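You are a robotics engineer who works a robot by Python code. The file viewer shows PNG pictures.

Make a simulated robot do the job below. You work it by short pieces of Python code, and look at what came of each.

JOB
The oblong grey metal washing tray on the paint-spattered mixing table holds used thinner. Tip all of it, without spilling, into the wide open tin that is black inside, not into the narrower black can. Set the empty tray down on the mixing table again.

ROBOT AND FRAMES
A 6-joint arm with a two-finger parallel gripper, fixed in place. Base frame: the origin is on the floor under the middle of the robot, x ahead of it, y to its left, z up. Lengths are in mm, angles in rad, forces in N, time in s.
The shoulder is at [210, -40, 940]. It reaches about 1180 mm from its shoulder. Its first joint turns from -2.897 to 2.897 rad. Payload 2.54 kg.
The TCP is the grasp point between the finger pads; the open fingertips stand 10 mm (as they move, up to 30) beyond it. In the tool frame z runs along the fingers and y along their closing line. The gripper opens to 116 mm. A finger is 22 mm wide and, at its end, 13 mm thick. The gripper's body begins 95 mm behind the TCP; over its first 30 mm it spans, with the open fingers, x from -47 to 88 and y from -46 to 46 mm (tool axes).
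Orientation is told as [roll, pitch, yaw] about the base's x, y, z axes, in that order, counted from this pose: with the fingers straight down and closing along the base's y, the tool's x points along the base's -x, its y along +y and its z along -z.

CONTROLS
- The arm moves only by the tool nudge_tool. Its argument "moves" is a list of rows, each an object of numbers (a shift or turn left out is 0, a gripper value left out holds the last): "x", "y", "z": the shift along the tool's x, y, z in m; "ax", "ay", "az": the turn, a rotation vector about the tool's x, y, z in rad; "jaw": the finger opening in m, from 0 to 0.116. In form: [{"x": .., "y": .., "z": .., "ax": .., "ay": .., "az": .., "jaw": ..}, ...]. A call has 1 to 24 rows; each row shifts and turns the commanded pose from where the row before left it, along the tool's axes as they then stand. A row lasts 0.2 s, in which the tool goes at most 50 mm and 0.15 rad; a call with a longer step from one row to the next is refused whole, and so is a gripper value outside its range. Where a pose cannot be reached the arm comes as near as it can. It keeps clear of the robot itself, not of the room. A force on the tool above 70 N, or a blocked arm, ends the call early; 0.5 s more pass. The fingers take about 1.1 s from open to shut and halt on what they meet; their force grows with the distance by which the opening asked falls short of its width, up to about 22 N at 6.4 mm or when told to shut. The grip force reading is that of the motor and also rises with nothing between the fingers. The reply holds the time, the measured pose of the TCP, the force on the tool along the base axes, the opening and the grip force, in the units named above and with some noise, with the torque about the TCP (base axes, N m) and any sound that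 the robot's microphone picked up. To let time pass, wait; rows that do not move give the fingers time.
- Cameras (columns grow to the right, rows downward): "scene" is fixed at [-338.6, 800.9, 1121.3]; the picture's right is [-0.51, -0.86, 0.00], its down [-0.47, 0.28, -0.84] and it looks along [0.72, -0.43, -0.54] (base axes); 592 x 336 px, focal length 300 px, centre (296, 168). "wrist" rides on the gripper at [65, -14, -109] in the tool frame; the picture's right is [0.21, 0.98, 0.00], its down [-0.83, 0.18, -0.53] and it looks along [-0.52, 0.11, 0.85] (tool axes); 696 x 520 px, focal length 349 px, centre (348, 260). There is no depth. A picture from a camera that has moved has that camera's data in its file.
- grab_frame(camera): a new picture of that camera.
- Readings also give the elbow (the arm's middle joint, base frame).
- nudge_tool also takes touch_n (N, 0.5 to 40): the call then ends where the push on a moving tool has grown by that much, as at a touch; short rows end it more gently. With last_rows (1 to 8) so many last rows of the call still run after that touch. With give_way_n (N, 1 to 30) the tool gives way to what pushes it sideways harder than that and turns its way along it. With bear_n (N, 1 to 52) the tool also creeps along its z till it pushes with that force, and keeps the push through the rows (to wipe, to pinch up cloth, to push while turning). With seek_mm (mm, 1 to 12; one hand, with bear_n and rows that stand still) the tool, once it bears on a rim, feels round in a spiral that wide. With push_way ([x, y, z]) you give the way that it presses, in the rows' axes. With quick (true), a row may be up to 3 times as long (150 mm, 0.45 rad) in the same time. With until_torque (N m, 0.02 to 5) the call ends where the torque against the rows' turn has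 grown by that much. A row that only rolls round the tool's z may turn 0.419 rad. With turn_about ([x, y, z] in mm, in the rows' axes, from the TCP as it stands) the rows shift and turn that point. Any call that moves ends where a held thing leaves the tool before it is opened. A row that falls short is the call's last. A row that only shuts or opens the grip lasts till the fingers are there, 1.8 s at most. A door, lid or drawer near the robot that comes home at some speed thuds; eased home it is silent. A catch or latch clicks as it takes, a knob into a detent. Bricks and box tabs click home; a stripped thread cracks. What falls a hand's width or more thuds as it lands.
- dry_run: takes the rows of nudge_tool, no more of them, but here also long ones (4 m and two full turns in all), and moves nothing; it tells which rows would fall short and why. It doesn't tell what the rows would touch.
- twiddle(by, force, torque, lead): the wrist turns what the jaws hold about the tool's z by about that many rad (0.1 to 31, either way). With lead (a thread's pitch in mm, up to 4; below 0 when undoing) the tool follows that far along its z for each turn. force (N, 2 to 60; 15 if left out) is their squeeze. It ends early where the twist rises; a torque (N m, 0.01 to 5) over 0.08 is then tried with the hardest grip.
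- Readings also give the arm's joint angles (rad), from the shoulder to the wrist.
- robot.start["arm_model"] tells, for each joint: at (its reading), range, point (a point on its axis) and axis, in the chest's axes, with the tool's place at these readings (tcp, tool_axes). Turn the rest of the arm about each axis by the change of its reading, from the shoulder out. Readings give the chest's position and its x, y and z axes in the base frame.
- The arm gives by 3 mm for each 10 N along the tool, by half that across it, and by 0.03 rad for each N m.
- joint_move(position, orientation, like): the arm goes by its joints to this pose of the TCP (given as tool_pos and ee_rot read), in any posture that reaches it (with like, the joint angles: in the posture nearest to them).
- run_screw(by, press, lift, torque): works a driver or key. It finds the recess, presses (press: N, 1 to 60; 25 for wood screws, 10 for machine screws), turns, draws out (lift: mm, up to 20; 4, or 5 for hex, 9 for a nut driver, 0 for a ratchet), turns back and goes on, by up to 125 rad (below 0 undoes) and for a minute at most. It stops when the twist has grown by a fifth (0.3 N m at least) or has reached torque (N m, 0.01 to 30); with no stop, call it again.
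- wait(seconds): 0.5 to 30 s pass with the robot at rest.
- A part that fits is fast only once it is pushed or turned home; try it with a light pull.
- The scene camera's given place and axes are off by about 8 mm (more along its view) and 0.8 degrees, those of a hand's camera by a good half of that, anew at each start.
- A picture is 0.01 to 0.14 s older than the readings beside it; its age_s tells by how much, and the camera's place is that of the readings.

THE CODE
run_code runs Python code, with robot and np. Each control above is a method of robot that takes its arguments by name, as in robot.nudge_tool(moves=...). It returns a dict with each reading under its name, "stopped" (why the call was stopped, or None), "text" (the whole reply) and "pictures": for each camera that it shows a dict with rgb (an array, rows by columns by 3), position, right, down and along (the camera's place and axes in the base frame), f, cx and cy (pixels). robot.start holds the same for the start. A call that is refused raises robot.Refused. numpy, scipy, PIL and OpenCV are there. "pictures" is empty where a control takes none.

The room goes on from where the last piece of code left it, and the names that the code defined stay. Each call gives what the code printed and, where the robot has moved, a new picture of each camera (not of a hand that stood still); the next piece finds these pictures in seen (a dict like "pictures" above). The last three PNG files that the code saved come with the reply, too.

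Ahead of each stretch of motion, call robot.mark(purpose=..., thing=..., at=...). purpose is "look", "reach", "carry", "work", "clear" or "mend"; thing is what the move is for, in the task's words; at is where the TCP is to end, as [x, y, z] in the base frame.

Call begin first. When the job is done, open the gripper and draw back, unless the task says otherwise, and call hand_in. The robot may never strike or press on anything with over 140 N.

Request:
begin()

```text
The code runs in /workdir/runs/start0.
clock: 0.0
tool_pos: [174.4, 416.2, 859.8]
ee_rot: [0.0, 0.0, 0.0]
contact_force: [-0.5, 0.0, 0.0]
wrist_torque: [-0.01, -0.02, 0.01]
width: 115.8
finger_force: 0.0
joint angles: [-1.649, 0.166, 0.0, 2.339, 0.0, 1.571, 1.649]
elbow: [204.6, 31.9, 1378.1]
chest position: [209.5, 1.2, 939.7]
chest axes: [[1.0, -0.0002, -0.0004], [0.0002, 1.0, -0.0009], [0.0004, 0.0009, 1.0]]
at 0 s; pictures: scene, wrist
```

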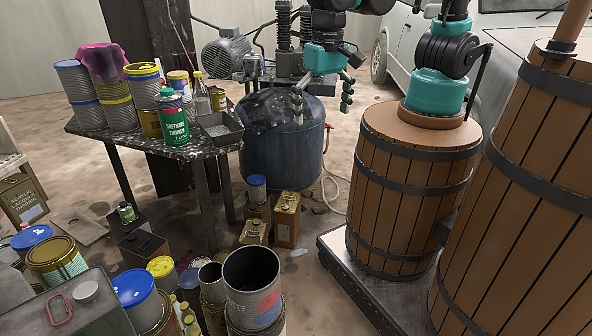

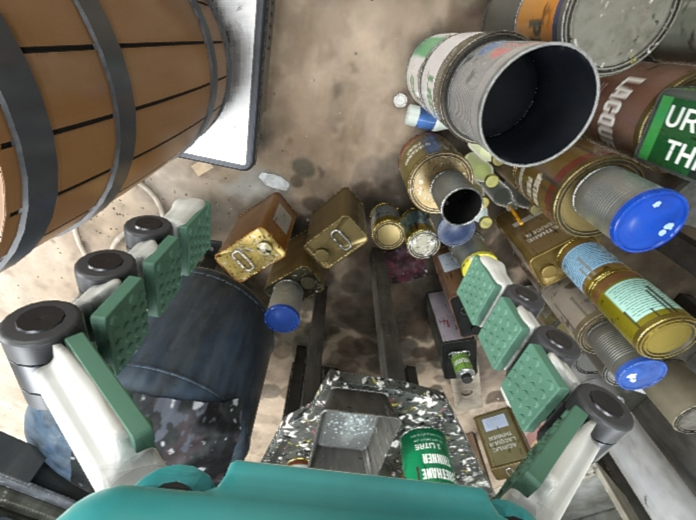

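```python
import numpy as np, json
from PIL import Image
s=robot.start
for k,v in s.items():
    if k!='pictures': print(k, v)
for k,p in s['pictures'].items():
    print(k,{a:b for a,b in p.items() if a!='rgb'})
P0=s['pictures']
def crop(p,box,sc,name):
    im=Image.fromarray(p['rgb']).crop(box); im=im.resize((im.width*sc,im.height*sc),Image.BICUBIC); im.save(name)
crop(P0['scene'],(0,0,592,336),3,'a.png')
crop(P0['scene'],(140,60,280,180),9,'b.png')
crop(P0['wrist'],(0,0,696,520),2,'c.png')
```

```text
stopped None
text clock: 0.0
tool_pos: [174.4, 416.2, 859.8]
ee_rot: [0.0, 0.0, 0.0]
contact_force: [-0.5, 0.0, 0.0]
wrist_torque: [-0.01, -0.02, 0.01]
width: 115.8
finger_force: 0.0
joint angles: [-1.649, 0.166, 0.0, 2.339, 0.0, 1.571, 1.649]
elbow: [204.6, 31.9, 1378.1]
chest position: [209.5, 1.2, 939.7]
chest axes: [[1.0, -0.0002, -0.0004], [0.0002, 1.0, -0.0009], [0.0004, 0.0009, 1.0]]
clock 0.0
tool_pos [174.4, 416.2, 859.8]
ee_rot [0.0, 0.0, 0.0]
contact_force [-0.5, 0.0, 0.0]
wrist_torque [-0.01, -0.02, 0.01]
width 115.8
finger_force 0.0
joint angles [-1.649, 0.166, 0.0, 2.339, 0.0, 1.571, 1.649]
elbow [204.6, 31.9, 1378.1]
chest position [209.5, 1.2, 939.7]
chest axes [[1.0, -0.0002, -0.0004], [0.0002, 1.0, -0.0009], [0.0004, 0.0009, 1.0]]
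arm_model {'at': [-1.64986, 0.16528, 0.0, 2.33892, 0.00035, 1.57027, 1.64934], 'range': [[-2.86234, 2.86234], [-0.90757, 1.46608], [0.0, 0.0], [0.48869, 2.9147], [-2.86234, 2.86234], [-2.00713, 2.00713], [-3.00197, 3.00197]], 'point': [[-0.3, -40.7, -159.3], [-0.4, -40.8, 0.7], [-2.2, -19.0, 132.5], [-6.4, 31.8, 439.9], [-28.6, 315.1, 165.9], [-36.5, 414.8, 166.0], [-36.5, 414.9, 101.0]], 'axis': [[0.0004, 0.0009, -1.0], [0.0, 0.0, 0.0], [0.0, 0.0, 0.0], [0.0, 0.0, 0.0], [-0.0789, 0.9969, 0.0008], [-0.9969, -0.0789, -0.0001], [0.0, 0.0014, -1.0]], 'slides': [False, False, False, False, False, False, False], 'tcp': [-36.5, 415.2, -79.0], 'tool_axes': [[-1.0, -0.0005, 0.0], [-0.0005, 1.0, 0.0014], [0.0, 0.0014, -1.0]]}
scene {'position': array([-338.6,  800.9, 1121.3]), 'right': array([-0.5099, -0.8602,  0.    ]), 'down': array([-0.468 ,  0.2774, -0.8391]), 'along': array([ 0.7218, -0.4278, -0.5441]), 'f': 299.9, 'cx': 296.0, 'cy': 168.0, 'age_s': 0.048}
wrist {'position': array([110.3, 401.6, 968.3]), 'right': array([-0.2153,  0.9765,  0.0015]), 'down': array([0.8268, 0.1814, 0.5324]), 'along': array([ 0.5195,  0.1158, -0.8465]), 'f': 348.7, 'cx': 348.0, 'cy': 260.0, 'age_s': 0.043}
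at 0 s; pictures: a.png, b.png, c.png
```

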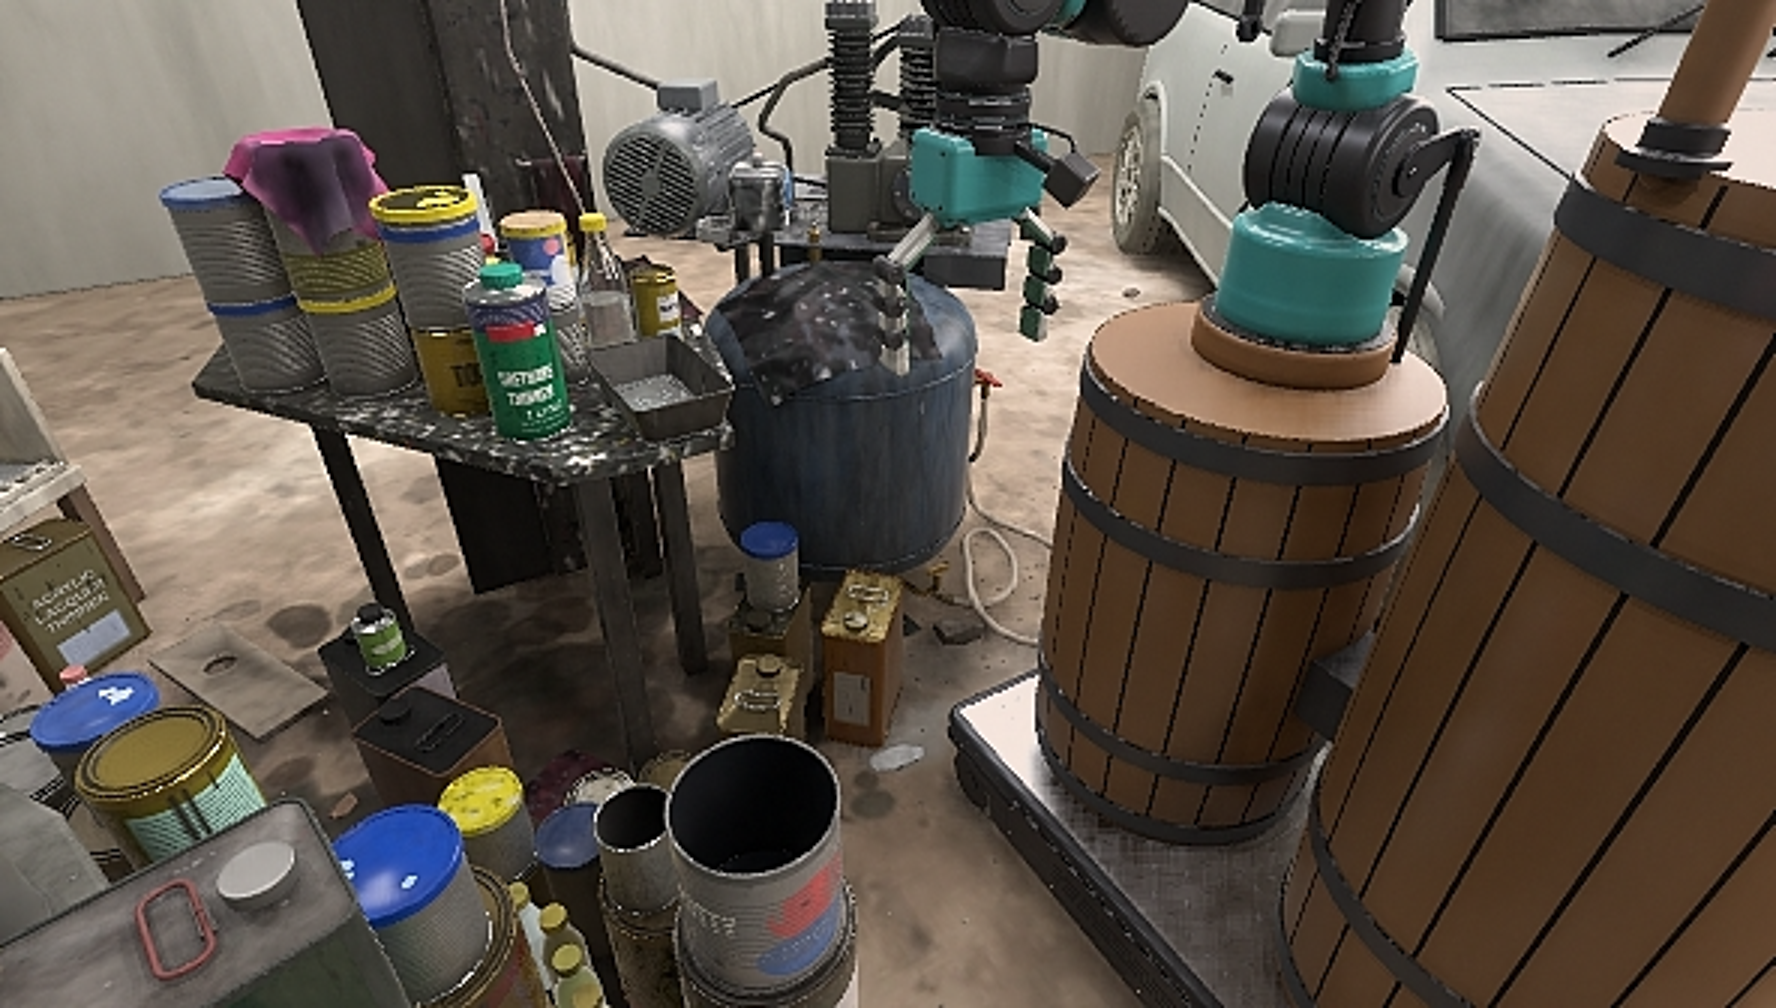

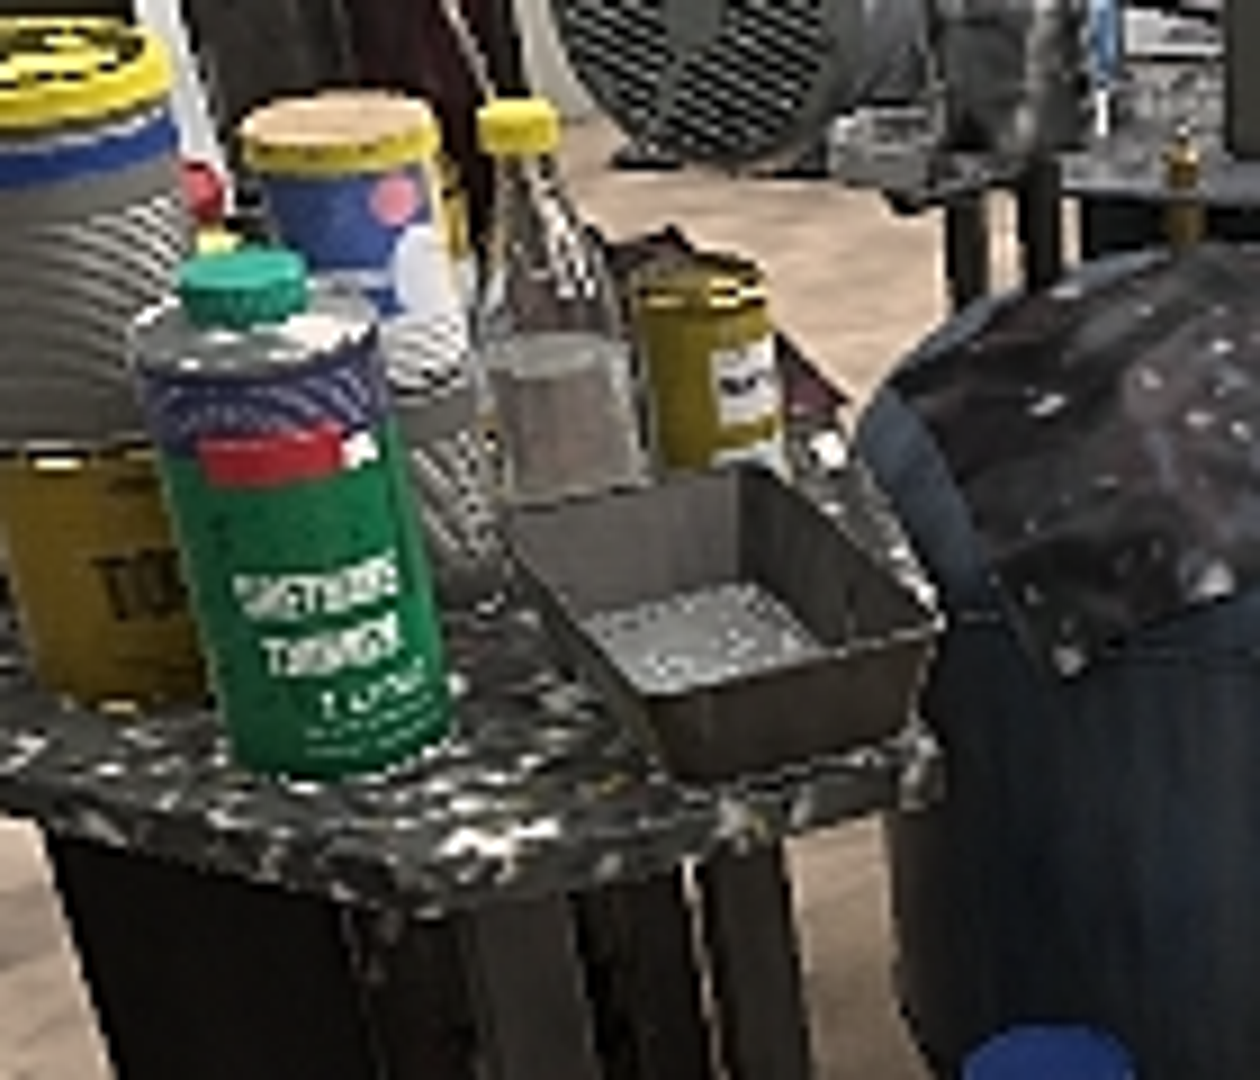

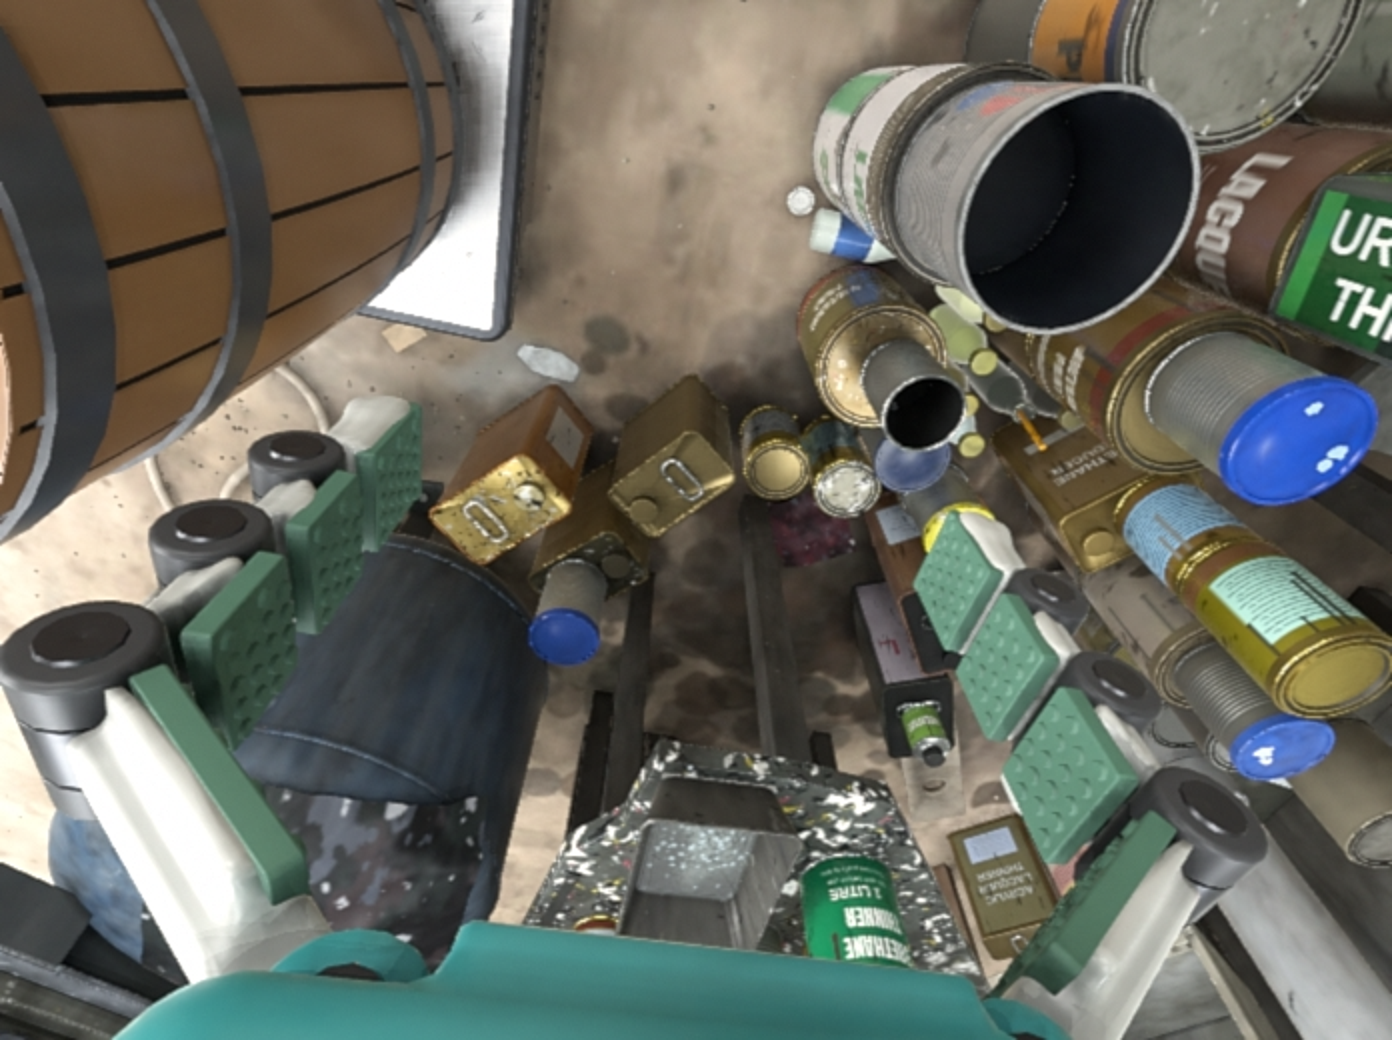

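```python
import cv2
from scipy.spatial.transform import Rotation as Rot
from scipy.optimize import least_squares
from PIL import ImageDraw
def avg(cam,n=8):
    fs=[robot.grab_frame(camera=cam)['pictures'][cam] for i in range(n)]
    p=dict(fs[-1]); p['rgb']=np.mean([f['rgb'].astype(float) for f in fs],0).round().astype(np.uint8)
    for k in ['position','right','down','along']: p[k]=np.mean([f[k] for f in fs],0)
    return p
def ray(p,u,v):
    d=np.array(p['along'])+np.array(p['right'])*(u-p['cx'])/p['f']+np.array(p['down'])*(v-p['cy'])/p['f']
    return np.array(p['position'],float),d/np.linalg.norm(d)
def proj(p,X):
    d=np.array(X,float)-p['position']
    z=d@p['along']
    return np.stack([p['cx']+p['f']*(d@p['right'])/z,p['cy']+p['f']*(d@p['down'])/z],-1)
def tri(*obs):
    A=np.zeros((3,3));b=np.zeros(3)
    for p,u,v in obs:
        o,d=ray(p,u,v);M=np.eye(3)-np.outer(d,d);A+=M;b+=M@o
    X=np.linalg.solve(A,b)
    return X.round(1),[np.round(proj(p,X)-[u,v],1) for p,u,v in obs]
def onz(p,u,v,z):
    o,d=ray(p,u,v);return o+d*(z-o[2])/d[2]
def zoom(p,box,sc,name,gamma=1.0,grid=10,pts=None,lines=None):
    a=(255*(p['rgb']/255.)**gamma).astype(np.uint8)
    im=Image.fromarray(a).crop(box); im=im.resize((im.width*sc,im.height*sc),Image.BICUBIC)
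    d=ImageDraw.Draw(im)
    if grid:
        for u in range((box[0]//grid+1)*grid,box[2],grid):
            d.line([((u-box[0])*sc,0),((u-box[0])*sc,8)],fill=(255,255,0)); d.text(((u-box[0])*sc+2,8),str(u),fill=(255,255,0))
        for v in range((box[1]//grid+1)*grid,box[3],grid):
            d.line([(0,(v-box[1])*sc),(8,(v-box[1])*sc)],fill=(255,255,0)); d.text((10,(v-box[1])*sc-4),str(v),fill=(255,255,0))
    if pts is not None:
        for u,v in pts:
            x,y=(u-box[0])*sc,(v-box[1])*sc; d.ellipse([x-2,y-2,x+2,y+2],fill=(255,0,0))
    if lines is not None:
        for L in lines:
            d.line([((u-box[0])*sc,(v-box[1])*sc) for u,v in L],fill=(255,0,255))
    im.save(name)
S0=avg('scene');W0=avg('wrist')
print({a:b for a,b in W0.items() if a!='rgb'})
zoom(S0,(170,90,260,170),14,'a.png',0.7)
zoom(W0,(270,360,470,500),7,'b.png',0.7)
zoom(S0,(190,230,300,336),10,'c.png',0.7)
```

```text
{'position': array([110.3, 401.6, 968.3]), 'right': array([-0.2153,  0.9765,  0.0015]), 'down': array([0.8268, 0.1814, 0.5324]), 'along': array([ 0.5195,  0.1158, -0.8465]), 'f': 348.7, 'cx': 348.0, 'cy': 260.0, 'age_s': 0.043}
at 0 s; pictures: a.png, b.png, c.png
```

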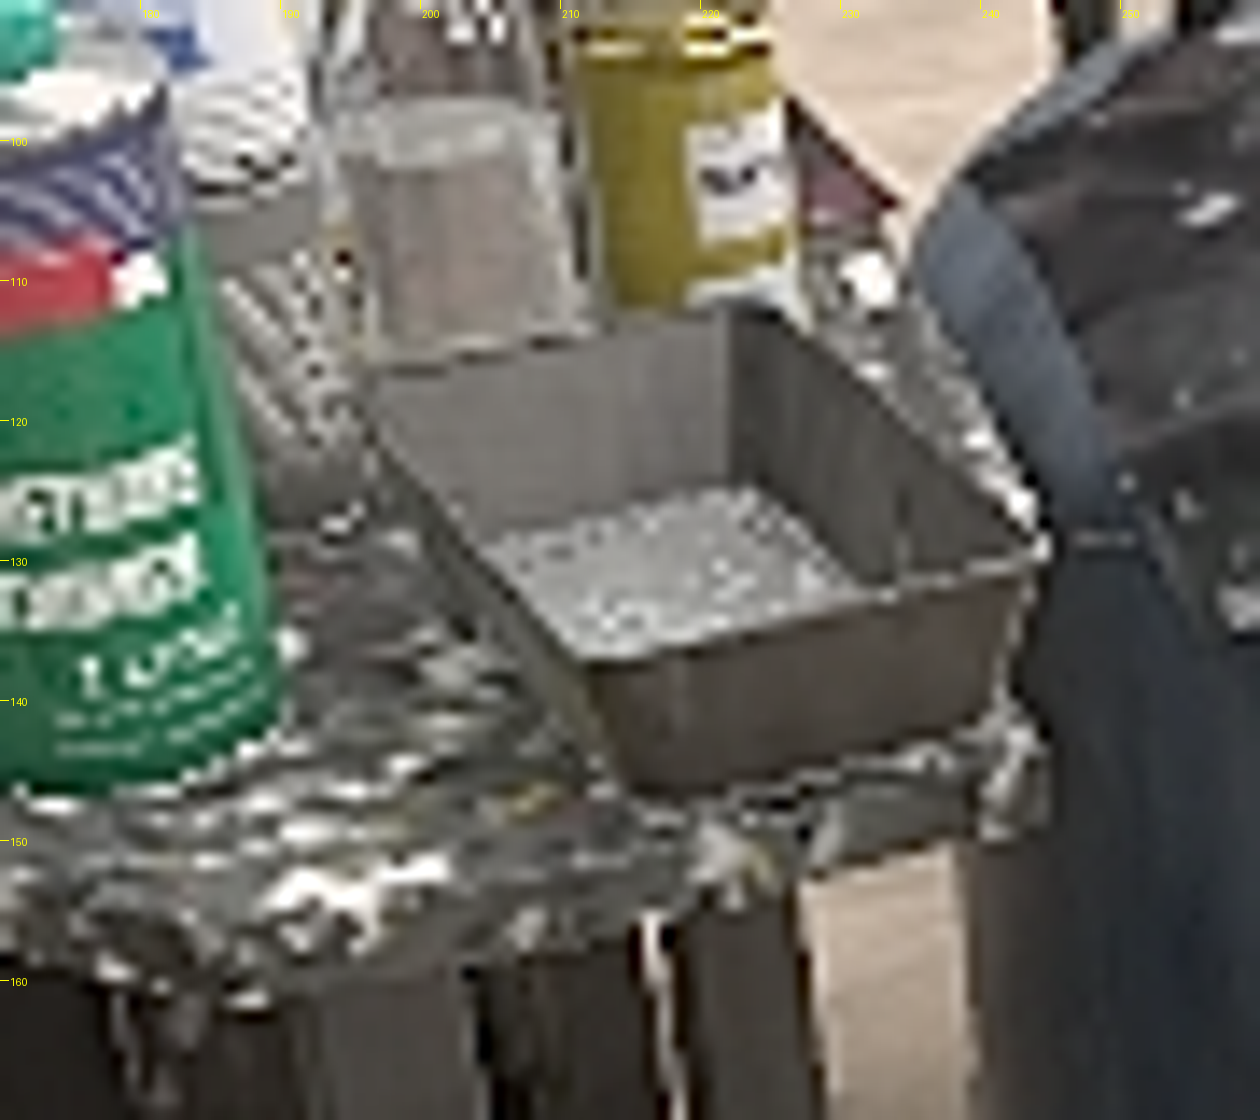

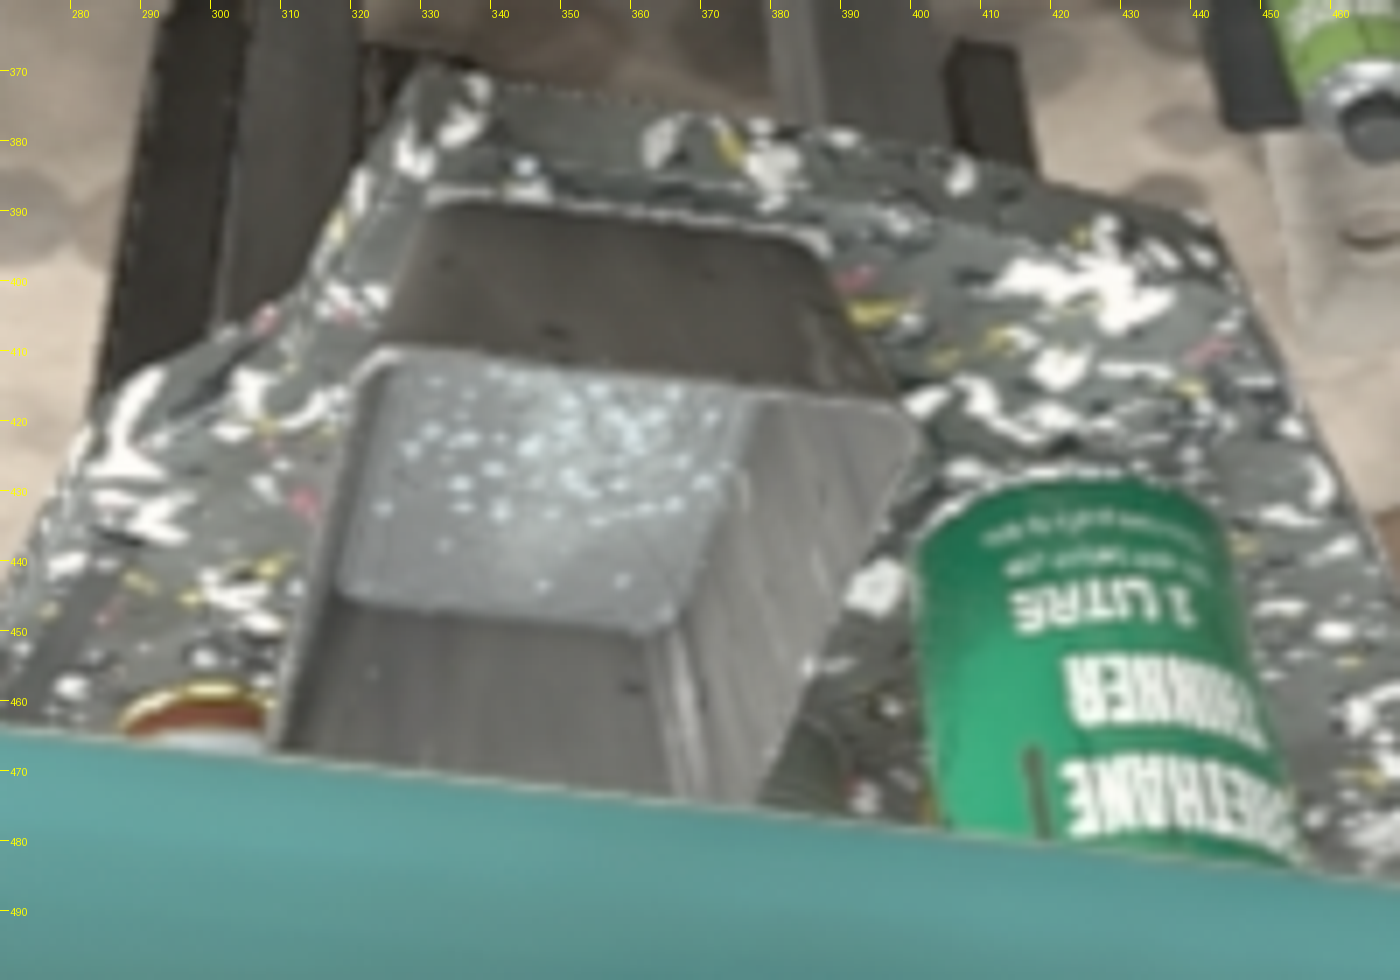

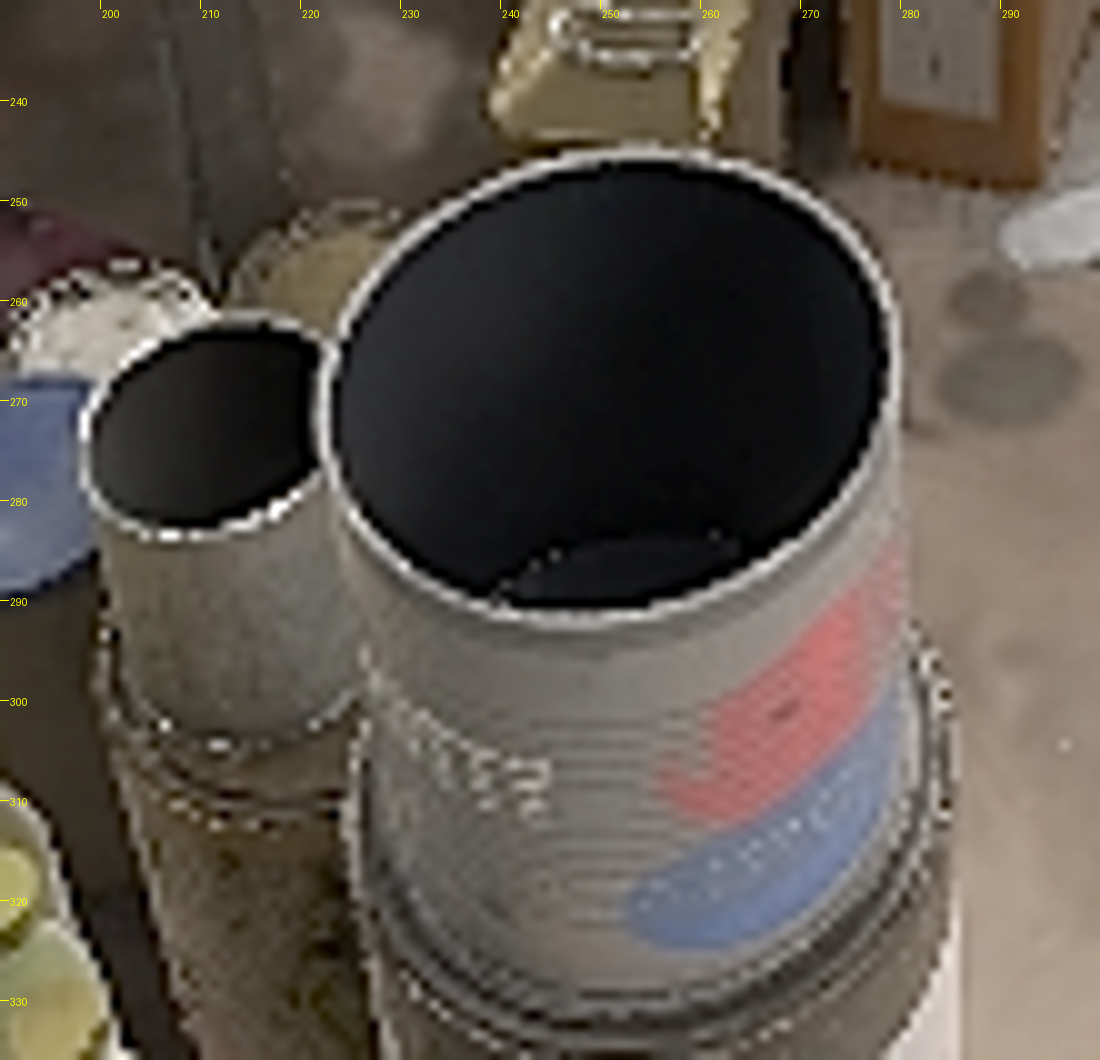

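```python
print('near right rim',tri((S0,245.3,129.4),(W0,321.3,409)))
print('near left rim',tri((S0,210.8,137.8),(W0,403.5,419.3)))
print('near left bot',tri((S0,215,148),(W0,388,394.5)))
print('near right bot',tri((S0,241,140.5),(W0,331,388)))
print('far right liquid',tri((S0,223.5,124.2),(W0,317,445.5)))
print('white blob',tri((S0,193,154.5),(W0,426,400)))
print('yellow',tri((S0,207.5,147),(W0,394,404.7)))
print('yellow2',tri((S0,223.8,151.8),(W0,374,381)))
print('table corner',tri((S0,188,162),(W0,443,390)))
print('tin', tri((S0,251,268.3),(W0,540,103)))
print('can', tri((S0,211.5,272.5),(W0,462,207)))
print('green can',tri((S0,180,146.5),(W0,428,428.5)))
zoom(W0,(400,10,640,240),6,'a.png',0.7)
```

```text
near right rim (array([569.3, 464.6, 657.4]), [array([1.2, 1.8]), array([0.8, 5.4])])
near left rim (array([566. , 589. , 658.5]), [array([1.2, 2. ]), array([1. , 5.3])])
near left bot (array([582.8, 575.7, 606.8]), [array([1.5, 2.2]), array([1.3, 5.7])])
near right bot (array([579.8, 479.9, 612.1]), [array([1.5, 2. ]), array([1.2, 5.7])])
far right liquid (array([755.1, 485.9, 607. ]), [array([1.1, 2. ]), array([0.4, 5.4])])
white blob (array([599.1, 649.6, 594.3]), [array([1.5, 2.2]), array([1.4, 5.5])])
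yellow (array([611.3, 594.6, 602.7]), [array([1.4, 2.1]), array([1.1, 5.3])])
yellow2 (array([572.9, 550.2, 590.4]), [array([1.3, 1.8]), array([1.1, 4.7])])
table corner (array([577. , 674.4, 585. ]), [array([1.4, 2. ]), array([1.3, 4.7])])
tin (array([126.8, 645.8, 515.2]), [array([2.4, 1.2]), array([2.3, 5. ])])
can (array([355. , 708. , 285.5]), [array([2. , 1.3]), array([1.6, 3.3])])
green can (array([669.7, 676.7, 599.6]), [array([1.3, 2.2]), array([1.1, 5.2])])
at 0 s; pictures: a.png
```

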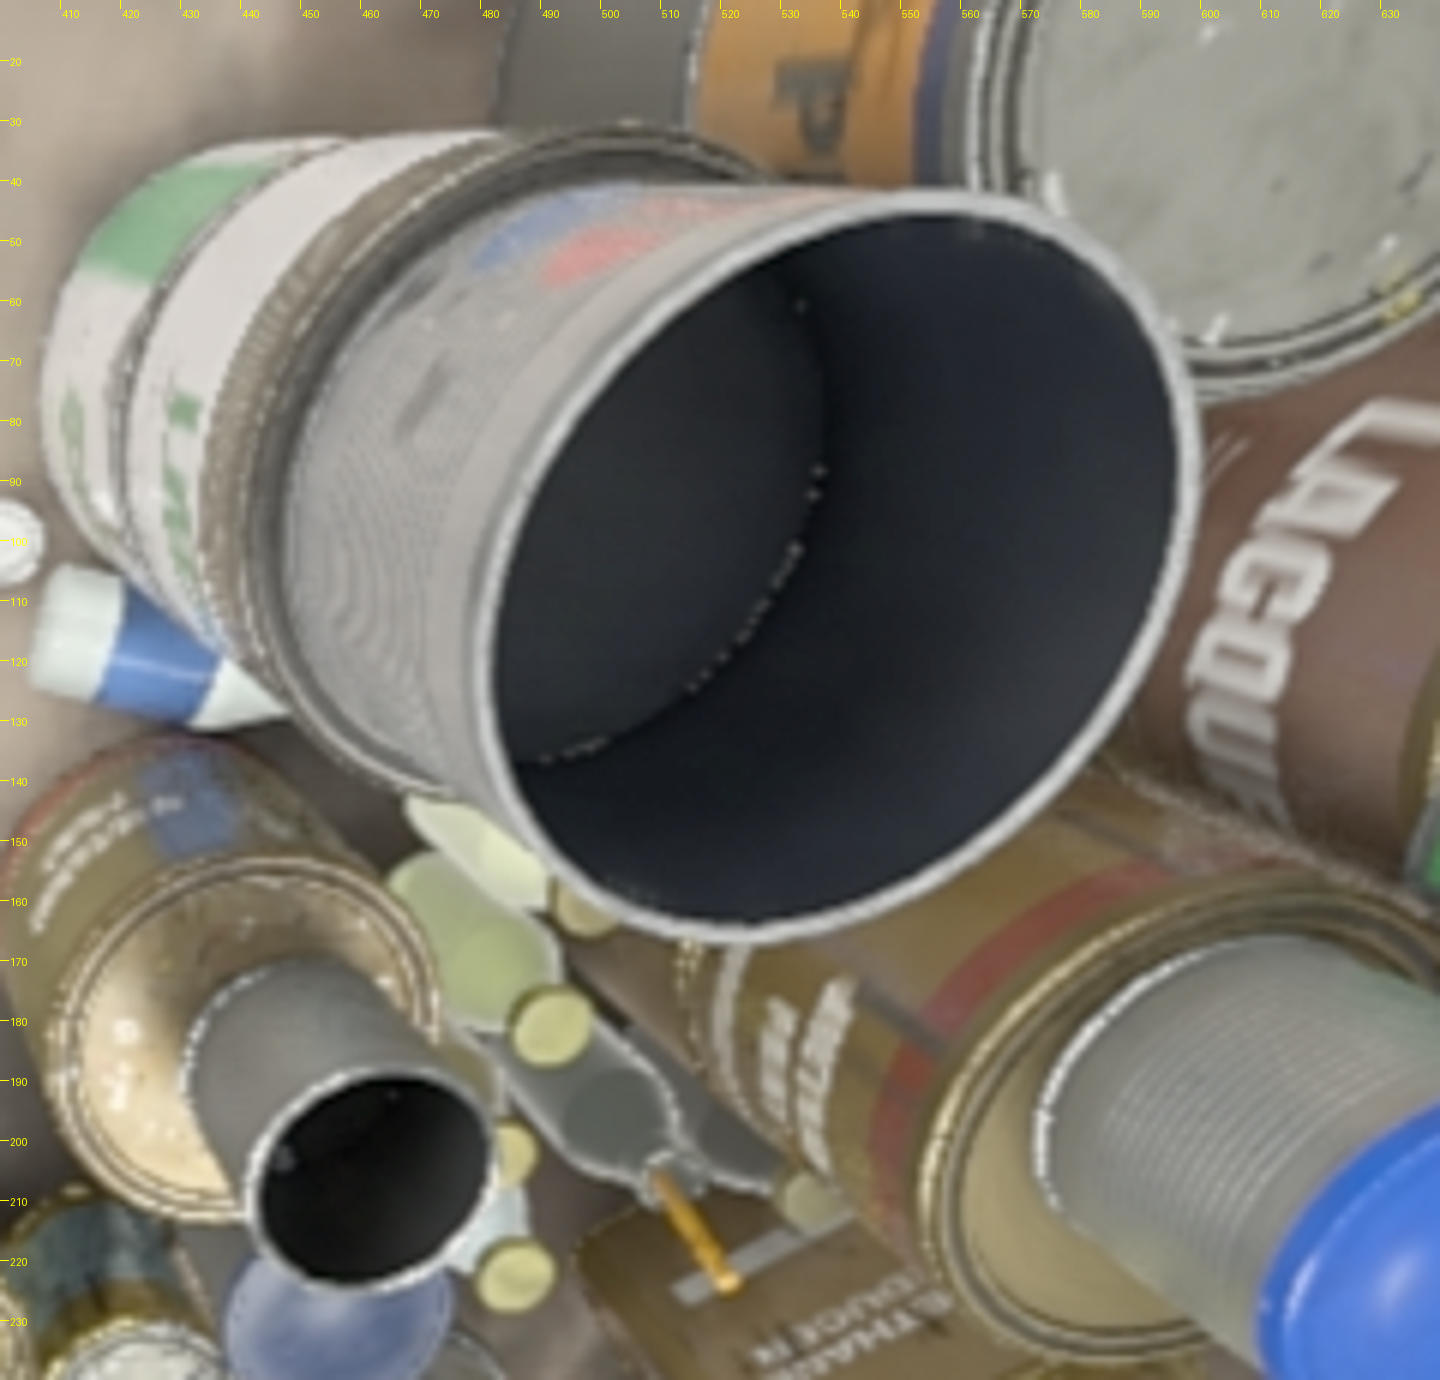

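```python
for n,(u,v) in dict(farL=(194.8,117.2),farR=(224,111.5),nearR=(245.3,129.4),nearL=(210.8,137.8)).items():
    print(n,onz(S0,u,v,665).round(),onz(S0,u,v,657).round())
print('yellow can base',onz(W0,299,457,600).round())
print('green can base',onz(W0,425,428,600).round())
print('blue lid on tins',tri((S0,256.5,180),(W0,282.5,318)))
print('blue lid big',tri((S0,133.5,288),(W0,649,220)))
print('gold lid',tri((S0,51,253),(W0,665,336)))
print('blue lid far',tri((S0,31.5,237),(W0,641,374)))
print('green small',tri((S0,124,206),(W0,466,377)))
print('cap',tri((S0,285,207),(W0,265,247)))
print('cap2',tri((S0,256.5,221.5),(W0,321.5,255)))
print('floor patch',tri((S0,299,252.5),(W0,274,181.5)))
print('floor stain',tri((S0,291,268),(W0,301,165)))
print('fingertip proj',proj(S0,[[174.4,416.2+58,850],[174.4,416.2-58,850],[174.4,416.2,859.8]]))
zoom(S0,(280,0,380,130),9,'a.png',0.7,pts=proj(S0,[[174.4,416.2+58,850],[174.4,416.2-58,850],[174.4,416.2,859.8],W0['position']]))
T=[]
for sy in(-1,1):
    for sx in(-1,1):
        for z in (-10,0,10): T.append([174.4+sx*11,416.2+sy*58,859.8-z])
zoom(W0,(100,170,260,330),7,'b.png',0.8,pts=proj(W0,T))
zoom(W0,(430,230,590,390),7,'c.png',0.8,pts=proj(W0,T))
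```

```text
farL [766. 591. 665.] [785. 588. 657.]
farR [764. 478. 665.] [783. 472. 657.]
nearR [570. 468. 665.] [586. 462. 657.]
nearL [569. 591. 665.] [585. 587. 657.]
yellow can base [796. 456. 600.]
green can base [654. 663. 600.]
blue lid on tins (array([723.2, 374.6, 314.6]), [array([1.7, 1.3]), array([1.5, 3.7])])
blue lid big (array([241.1, 906. , 486.1]), [array([1.5, 1.3]), array([1.5, 2.7])])
gold lid (array([ 437.6, 1072.7,  507.8]), [array([2.3, 2.5]), array([2.5, 4.5])])
blue lid far (array([ 561.4, 1133.8,  485.4]), [array([2.5, 3. ]), array([2.6, 5.1])])
green small (array([856.7, 923.9, 294.5]), [array([1.7, 2.1]), array([1.3, 3.9])])
cap (array([580.8, 302.8, 227.5]), [array([2.1, 0.9]), array([2.4, 3.6])])
cap2 (array([593.2, 442.8, 194.9]), [array([1.8, 1.1]), array([1.6, 3.1])])
floor patch (array([501.3, 274.9, -10.2]), [array([2. , 0.6]), array([2.2, 2.8])])
floor stain (array([441.3, 348.1, -14.3]), [array([3.2, 0.9]), array([3.3, 4.4])])
fingertip proj [[304.86878817 121.00228204]
 [346.55619649 110.65560145]
 [326.71023943 111.58657052]]
at 0 s; pictures: a.png, b.png, c.png
```

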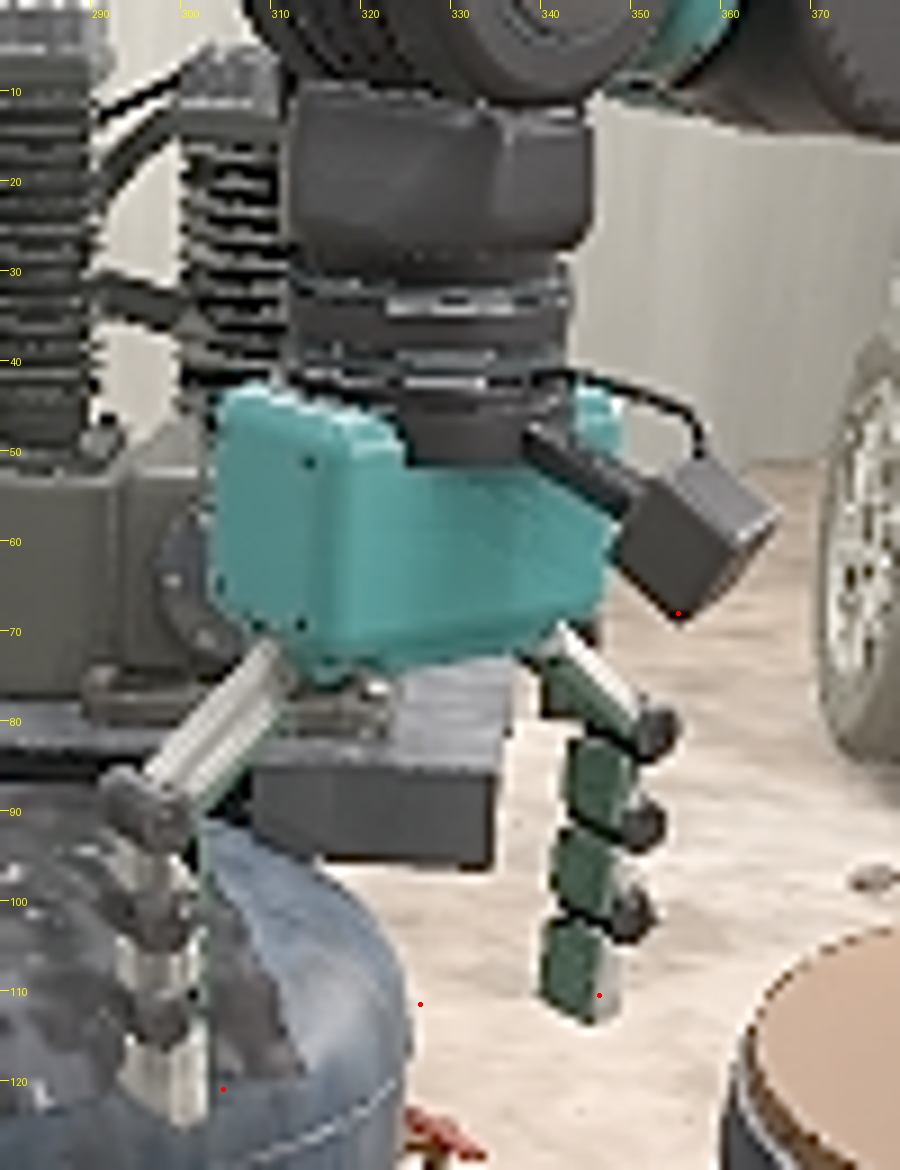

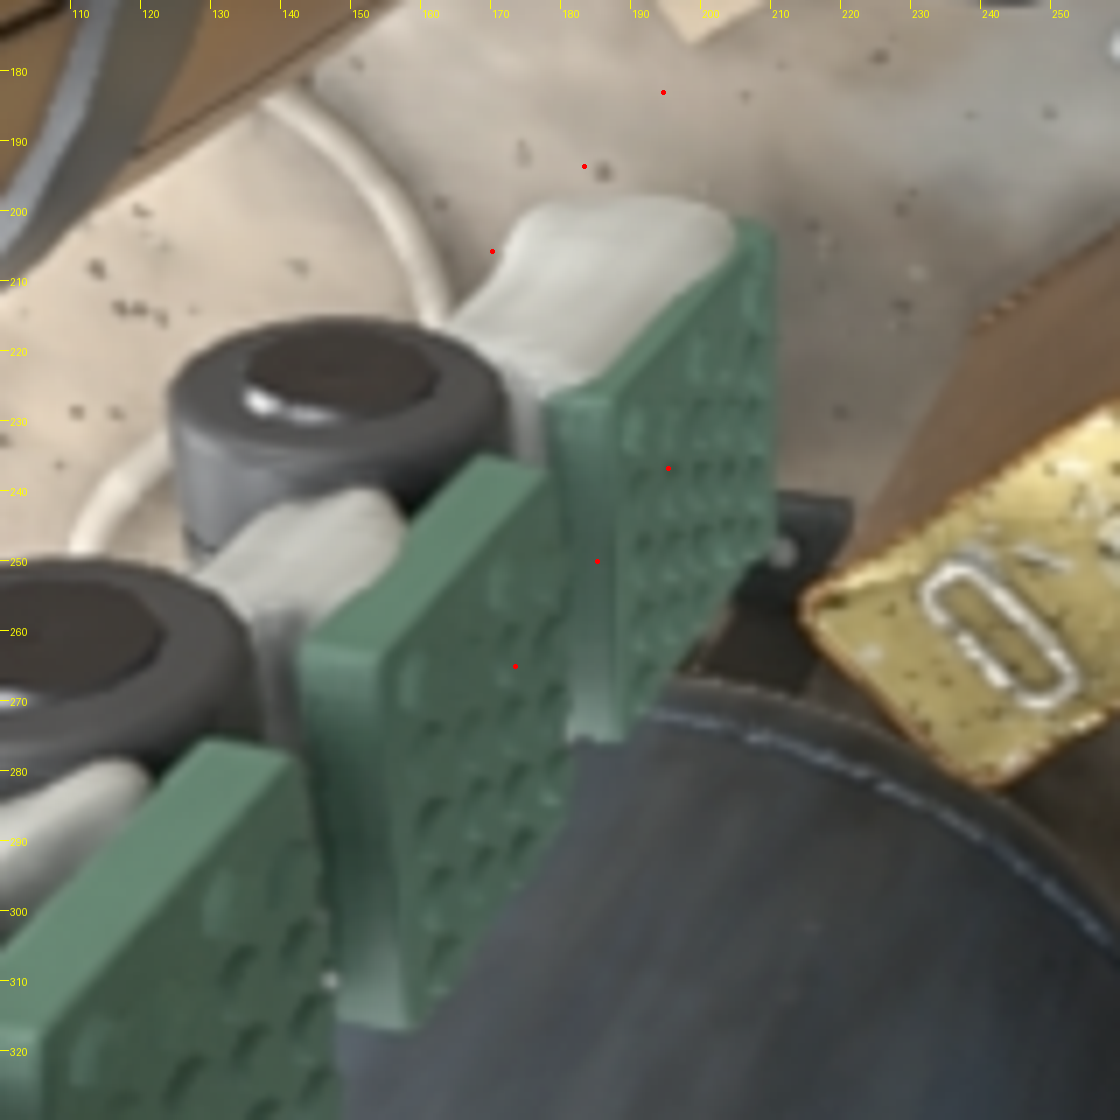

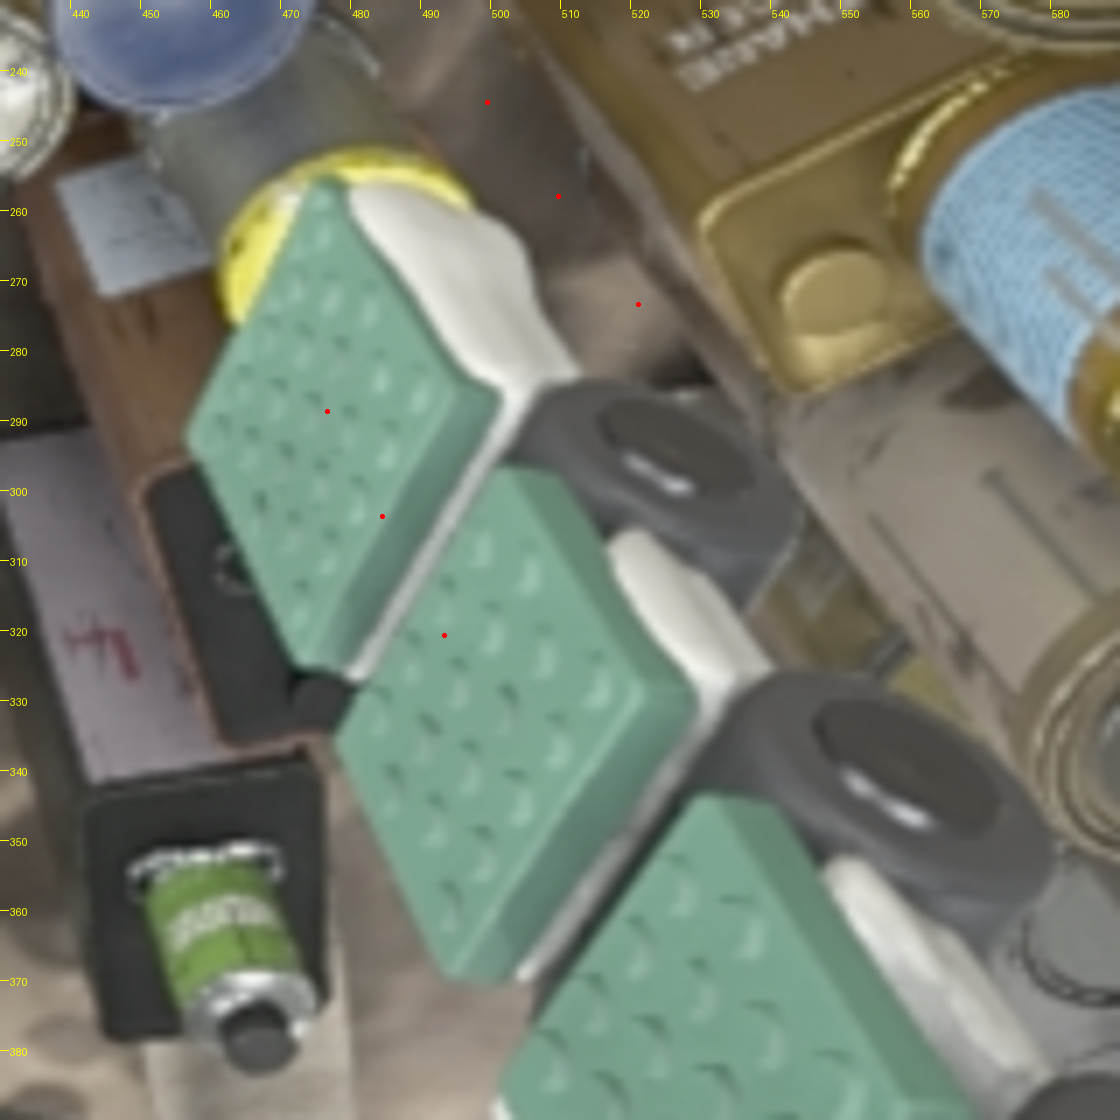

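```python
R0=np.diag([-1.,1,-1])
def Rof(rpy): return Rot.from_euler('xyz',rpy).as_matrix()@R0
def camR(p): return np.array([p['right'],p['down'],p['along']]).T
def adj(p,e):
    # e: shift (cam axes, mm), rotvec (cam axes)
    q=dict(p);R=camR(p);U,_,Vt=np.linalg.svd(R);R=U@Vt
    q['position']=np.array(p['position'])+R@e[:3]
    R2=R@Rot.from_rotvec(e[3:6]).as_matrix()
    q['right'],q['down'],q['along']=R2.T
    return q
tcp0=np.array([174.4,416.2,859.8])
pads=[(-1,1,0,(210.5,203)),(-1,-1,0,(210.5,250)),(-1,1,1,(188,228)),(-1,-1,1,(189,275)),
(-1,1,2,(178,240)),(-1,-1,2,(182,286)),(-1,1,3,(155,264)),(-1,-1,3,(160,316.5)),
(1,1,0,(474.5,256)),(1,-1,0,(456,292.5)),(1,1,1,(495.5,286)),(1,-1,1,(473,325)),
(1,1,2,(501,297)),(1,-1,2,(477.5,336)),(1,1,3,(521.5,328)),(1,-1,3,(494,370))]
def res(x):
    q=adj(W0,x[:6]);r=[]
    for sy,sx,k,uv in pads:
        X=tcp0+R0@np.array([sx*x[6]/2,sy*58,x[7+k]])
        r+=list((proj(q,X)-uv)/1.5)
    r+=list(x[:3]/[4,4,8])+list(x[3:6]/0.008)+[(x[7]-10)/2]
    return r
o=least_squares(res,[0,0,0,0,0,0,22,10,-10,-15,-35]);print(o.x.round(3),np.round(o.fun,1))
```

```text
[ 2.2040e+00 -2.4670e+00 -1.7978e+01  9.0000e-03  0.0000e+00  0.0000e+00
  2.0727e+01  1.0624e+01 -1.2062e+01 -1.9221e+01 -3.6025e+01] [-0.7  0.3 -1.  -2.2 -0.1  0.2 -0.1  0.6  1.  -1.4 -0.5  0.7  0.6  0.6
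  0.2  0.8  0.9 -0.2  1.5 -0.2 -0.9 -0.3 -0.  -0.1  0.  -0.1  0.6  0.6
 -0.9  0.1 -0.5  0.   0.6 -0.6 -2.2  1.2  0.   0.   0.3]
at 0 s; pictures: none, as the robot has not moved
```

```python
pairs={'nR':((245.3,129.4),(321.3,409)),'nL':((210.8,137.8),(403.5,419.3)),'bL':((215,148),(388,394.5)),'bR':((241,140.5),(331,388)),
'fRliq':((223.5,124.2),(317,445.5)),'blob':((193,154.5),(426,400)),'y1':((207.5,147),(394,404.7)),'y2':((223.8,151.8),(374,381)),
'tc':((188,162),(443,390)),'can':((211.5,272.5),(462,207)),'bl':((256.5,180),(282.5,318)),'gs':((124,206),(466,377)),'cap':((285,207),(265,247)),
'cap2':((256.5,221.5),(321.5,255)),'patch':((299,252.5),(274,181.5)),'stain':((291,268),(301,165)),'blb':((133.5,288),(649,220)),'blf':((31.5,237),(641,374))}
names=list(pairs)
def res2(x):
    w=adj(W0,x[:6]);s=adj(S0,x[11:17]);r=list(res(x[:11]))
    r+=list(x[11:14]/[6,6,14])+list(x[14:17]/0.012)
    for i,n in enumerate(names):
        X=x[17+3*i:20+3*i]
        r+=list((proj(s,X)-pairs[n][0])/0.8)+list((proj(w,X)-pairs[n][1])/1.0)
        if n in('patch','stain'): r.append(X[2]/2)
    # fingertip of the -y finger in the scene picture
    r+=list((proj(s,tcp0+R0@np.array([0,-58,x[7]]))-[343,112.3])/0.8)
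    r+=list((proj(s,tcp0+R0@np.array([0,58,x[7]]))-[300.7,123])/1.2)
    return np.array(r)
x0=np.r_[o.x,np.zeros(6),np.concatenate([tri((S0,*pairs[n][0]),(W0,*pairs[n][1]))[0] for n in names])]
o2=least_squares(res2,x0);np.set_printoptions(suppress=True,linewidth=160)
print(o2.x[:17].round(3),np.abs(o2.fun).max(),np.std(o2.fun))
for i,n in enumerate(names):print(n,o2.x[17+3*i:20+3*i].round(1))
eW=o2.x[:6];eS=o2.x[11:17]
w=adj(W0,eW);s=adj(S0,eS)
zr=o2.x[19]
for n,(u,v) in dict(farL=(194.8,117.2),farR=(224,111.5),nearR=(245.3,129.4),nearL=(210.8,137.8)).items(): print(n,onz(s,u,v,zr).round())
tinS=[(222.3,271),(224.5,262.5),(232,253),(243,247),(255,245.2),(267,248),(276,255),(279.6,266),(277,276),(269,285),(259,290),(247,291.8),(236,289.5),(226,282)]
tinW=[(480.5,120),(483,102),(492,84),(506,66),(524,52),(553,43.8),(575,48),(591,63),(598,88),(594,112),(583,133),(565,151),(545,161.5),(523,165.5),(500,160),(485,144)]
def rt(x):
    return [np.linalg.norm(onz(c,u,v,x[2])[:2]-x[:2])-x[3] for c,L in((s,tinS),(w,tinW)) for u,v in L]
ot=least_squares(rt,[127,646,515,75]);print('tin',ot.x.round(1),np.round(ot.fun,1))
```

```text
[  1.751  -4.018 -17.314   0.      0.003  -0.001  20.815  11.031 -11.479 -18.586 -35.287  -2.404  -6.077  -1.122  -0.007   0.018  -0.01 ] 2.4222866080329104 0.5707060121815736
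nR [543.6 461.8 670.1]
nL [538.9 583.6 671.9]
bL [555.3 570.1 620.4]
bR [553.7 476.3 624.8]
fRliq [717.5 482.3 623.4]
blob [569.9 642.2 608.9]
y1 [582.1 588.5 617.3]
y2 [546.1 545.3 604.8]
tc [548.4 666.4 600.4]
can [332.3 699.2 305.9]
bl [692.9 371.1 332.8]
gs [809.  903.2 322.4]
cap [558.9 297.8 240.5]
cap2 [566.9 437.6 213.8]
patch [481.6 268.    0.1]
stain [419.2 340.7  -0. ]
blb [220.8 893.3 505.7]
blf [ 527.9 1108.8  506. ]
farL [727. 583. 670.]
farR [727. 471. 670.]
nearR [544. 462. 670.]
nearL [541. 583. 670.]
tin [116.7 640.  531.5  67.7] [ 0.7  0.1  0.  -0.1 -0.2 -0.7 -0.3 -0.4 -0.3 -0.4 -0.7 -0.5 -0.4  0.2  0.1  1.   0.1  0.5  1.   0.4  0.1 -0.5 -0.3  0.3  0.9  0.6 -0.6 -1.  -0.2  0.3]
at 0 s; pictures: none, as the robot has not moved
```

```python
def rows_from(p,R,poses,jaws=None):
    rows=[]
    for i,(q,Q) in enumerate(poses):
        d=R.T@(np.array(q)-p)/1000;w=Rot.from_matrix(R.T@Q).as_rotvec()
        r=dict(x=float(d[0]),y=float(d[1]),z=float(d[2]),ax=float(w[0]),ay=float(w[1]),az=float(w[2]))
        if jaws is not None and jaws[i] is not None: r['jaw']=float(jaws[i])
        rows.append(r);p=np.array(q,float);R=Q
    return rows
def Rz(a):return Rot.from_rotvec([0,0,a]).as_matrix()
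cp=tcp0.copy();cR=R0.copy()
Rg=Rof([0.24,0,0]);pg=np.array([635,464,665.]);corner=np.array([727,583,671.])
def pourpose(c,psi,th,alpha=np.radians(45)):
    M=Rz(psi)@Rot.from_rotvec(th*np.array([-np.sin(alpha),np.cos(alpha),0])).as_matrix()
    return np.array(c)+M@(pg-corner),M@Rg
for psi in (-45,-30):
    poses=[([635,440,775],Rg),(pg,Rg),(pg+[0,0,50],Rg)]+[pourpose([100,640,600-th*0.4],np.radians(psi),np.radians(th)) for th in (0,20,40,60,80,95,110)]
    r=robot.dry_run(moves=rows_from(cp,cR,poses));print(r['text'])
    print([np.round(p) for p,_ in poses])
```

```text
every row is in reach
[array([635, 440, 775]), array([635., 464., 665.]), array([635., 464., 715.]), array([-49., 621., 594.]), array([-42., 621., 637.]), array([-18., 621., 675.]), array([ 20., 621., 702.]), array([ 68., 621., 714.]), array([107., 621., 711.]), array([145., 621., 698.])]
every row is in reach
[array([635, 440, 775]), array([635., 464., 665.]), array([635., 464., 715.]), array([-39., 583., 594.]), array([-32., 585., 637.]), array([ -9., 591., 675.]), array([ 28., 601., 702.]), array([ 74., 613., 714.]), array([112., 623., 711.]), array([149., 633., 698.])]
at 0 s; pictures: scene, wrist
```

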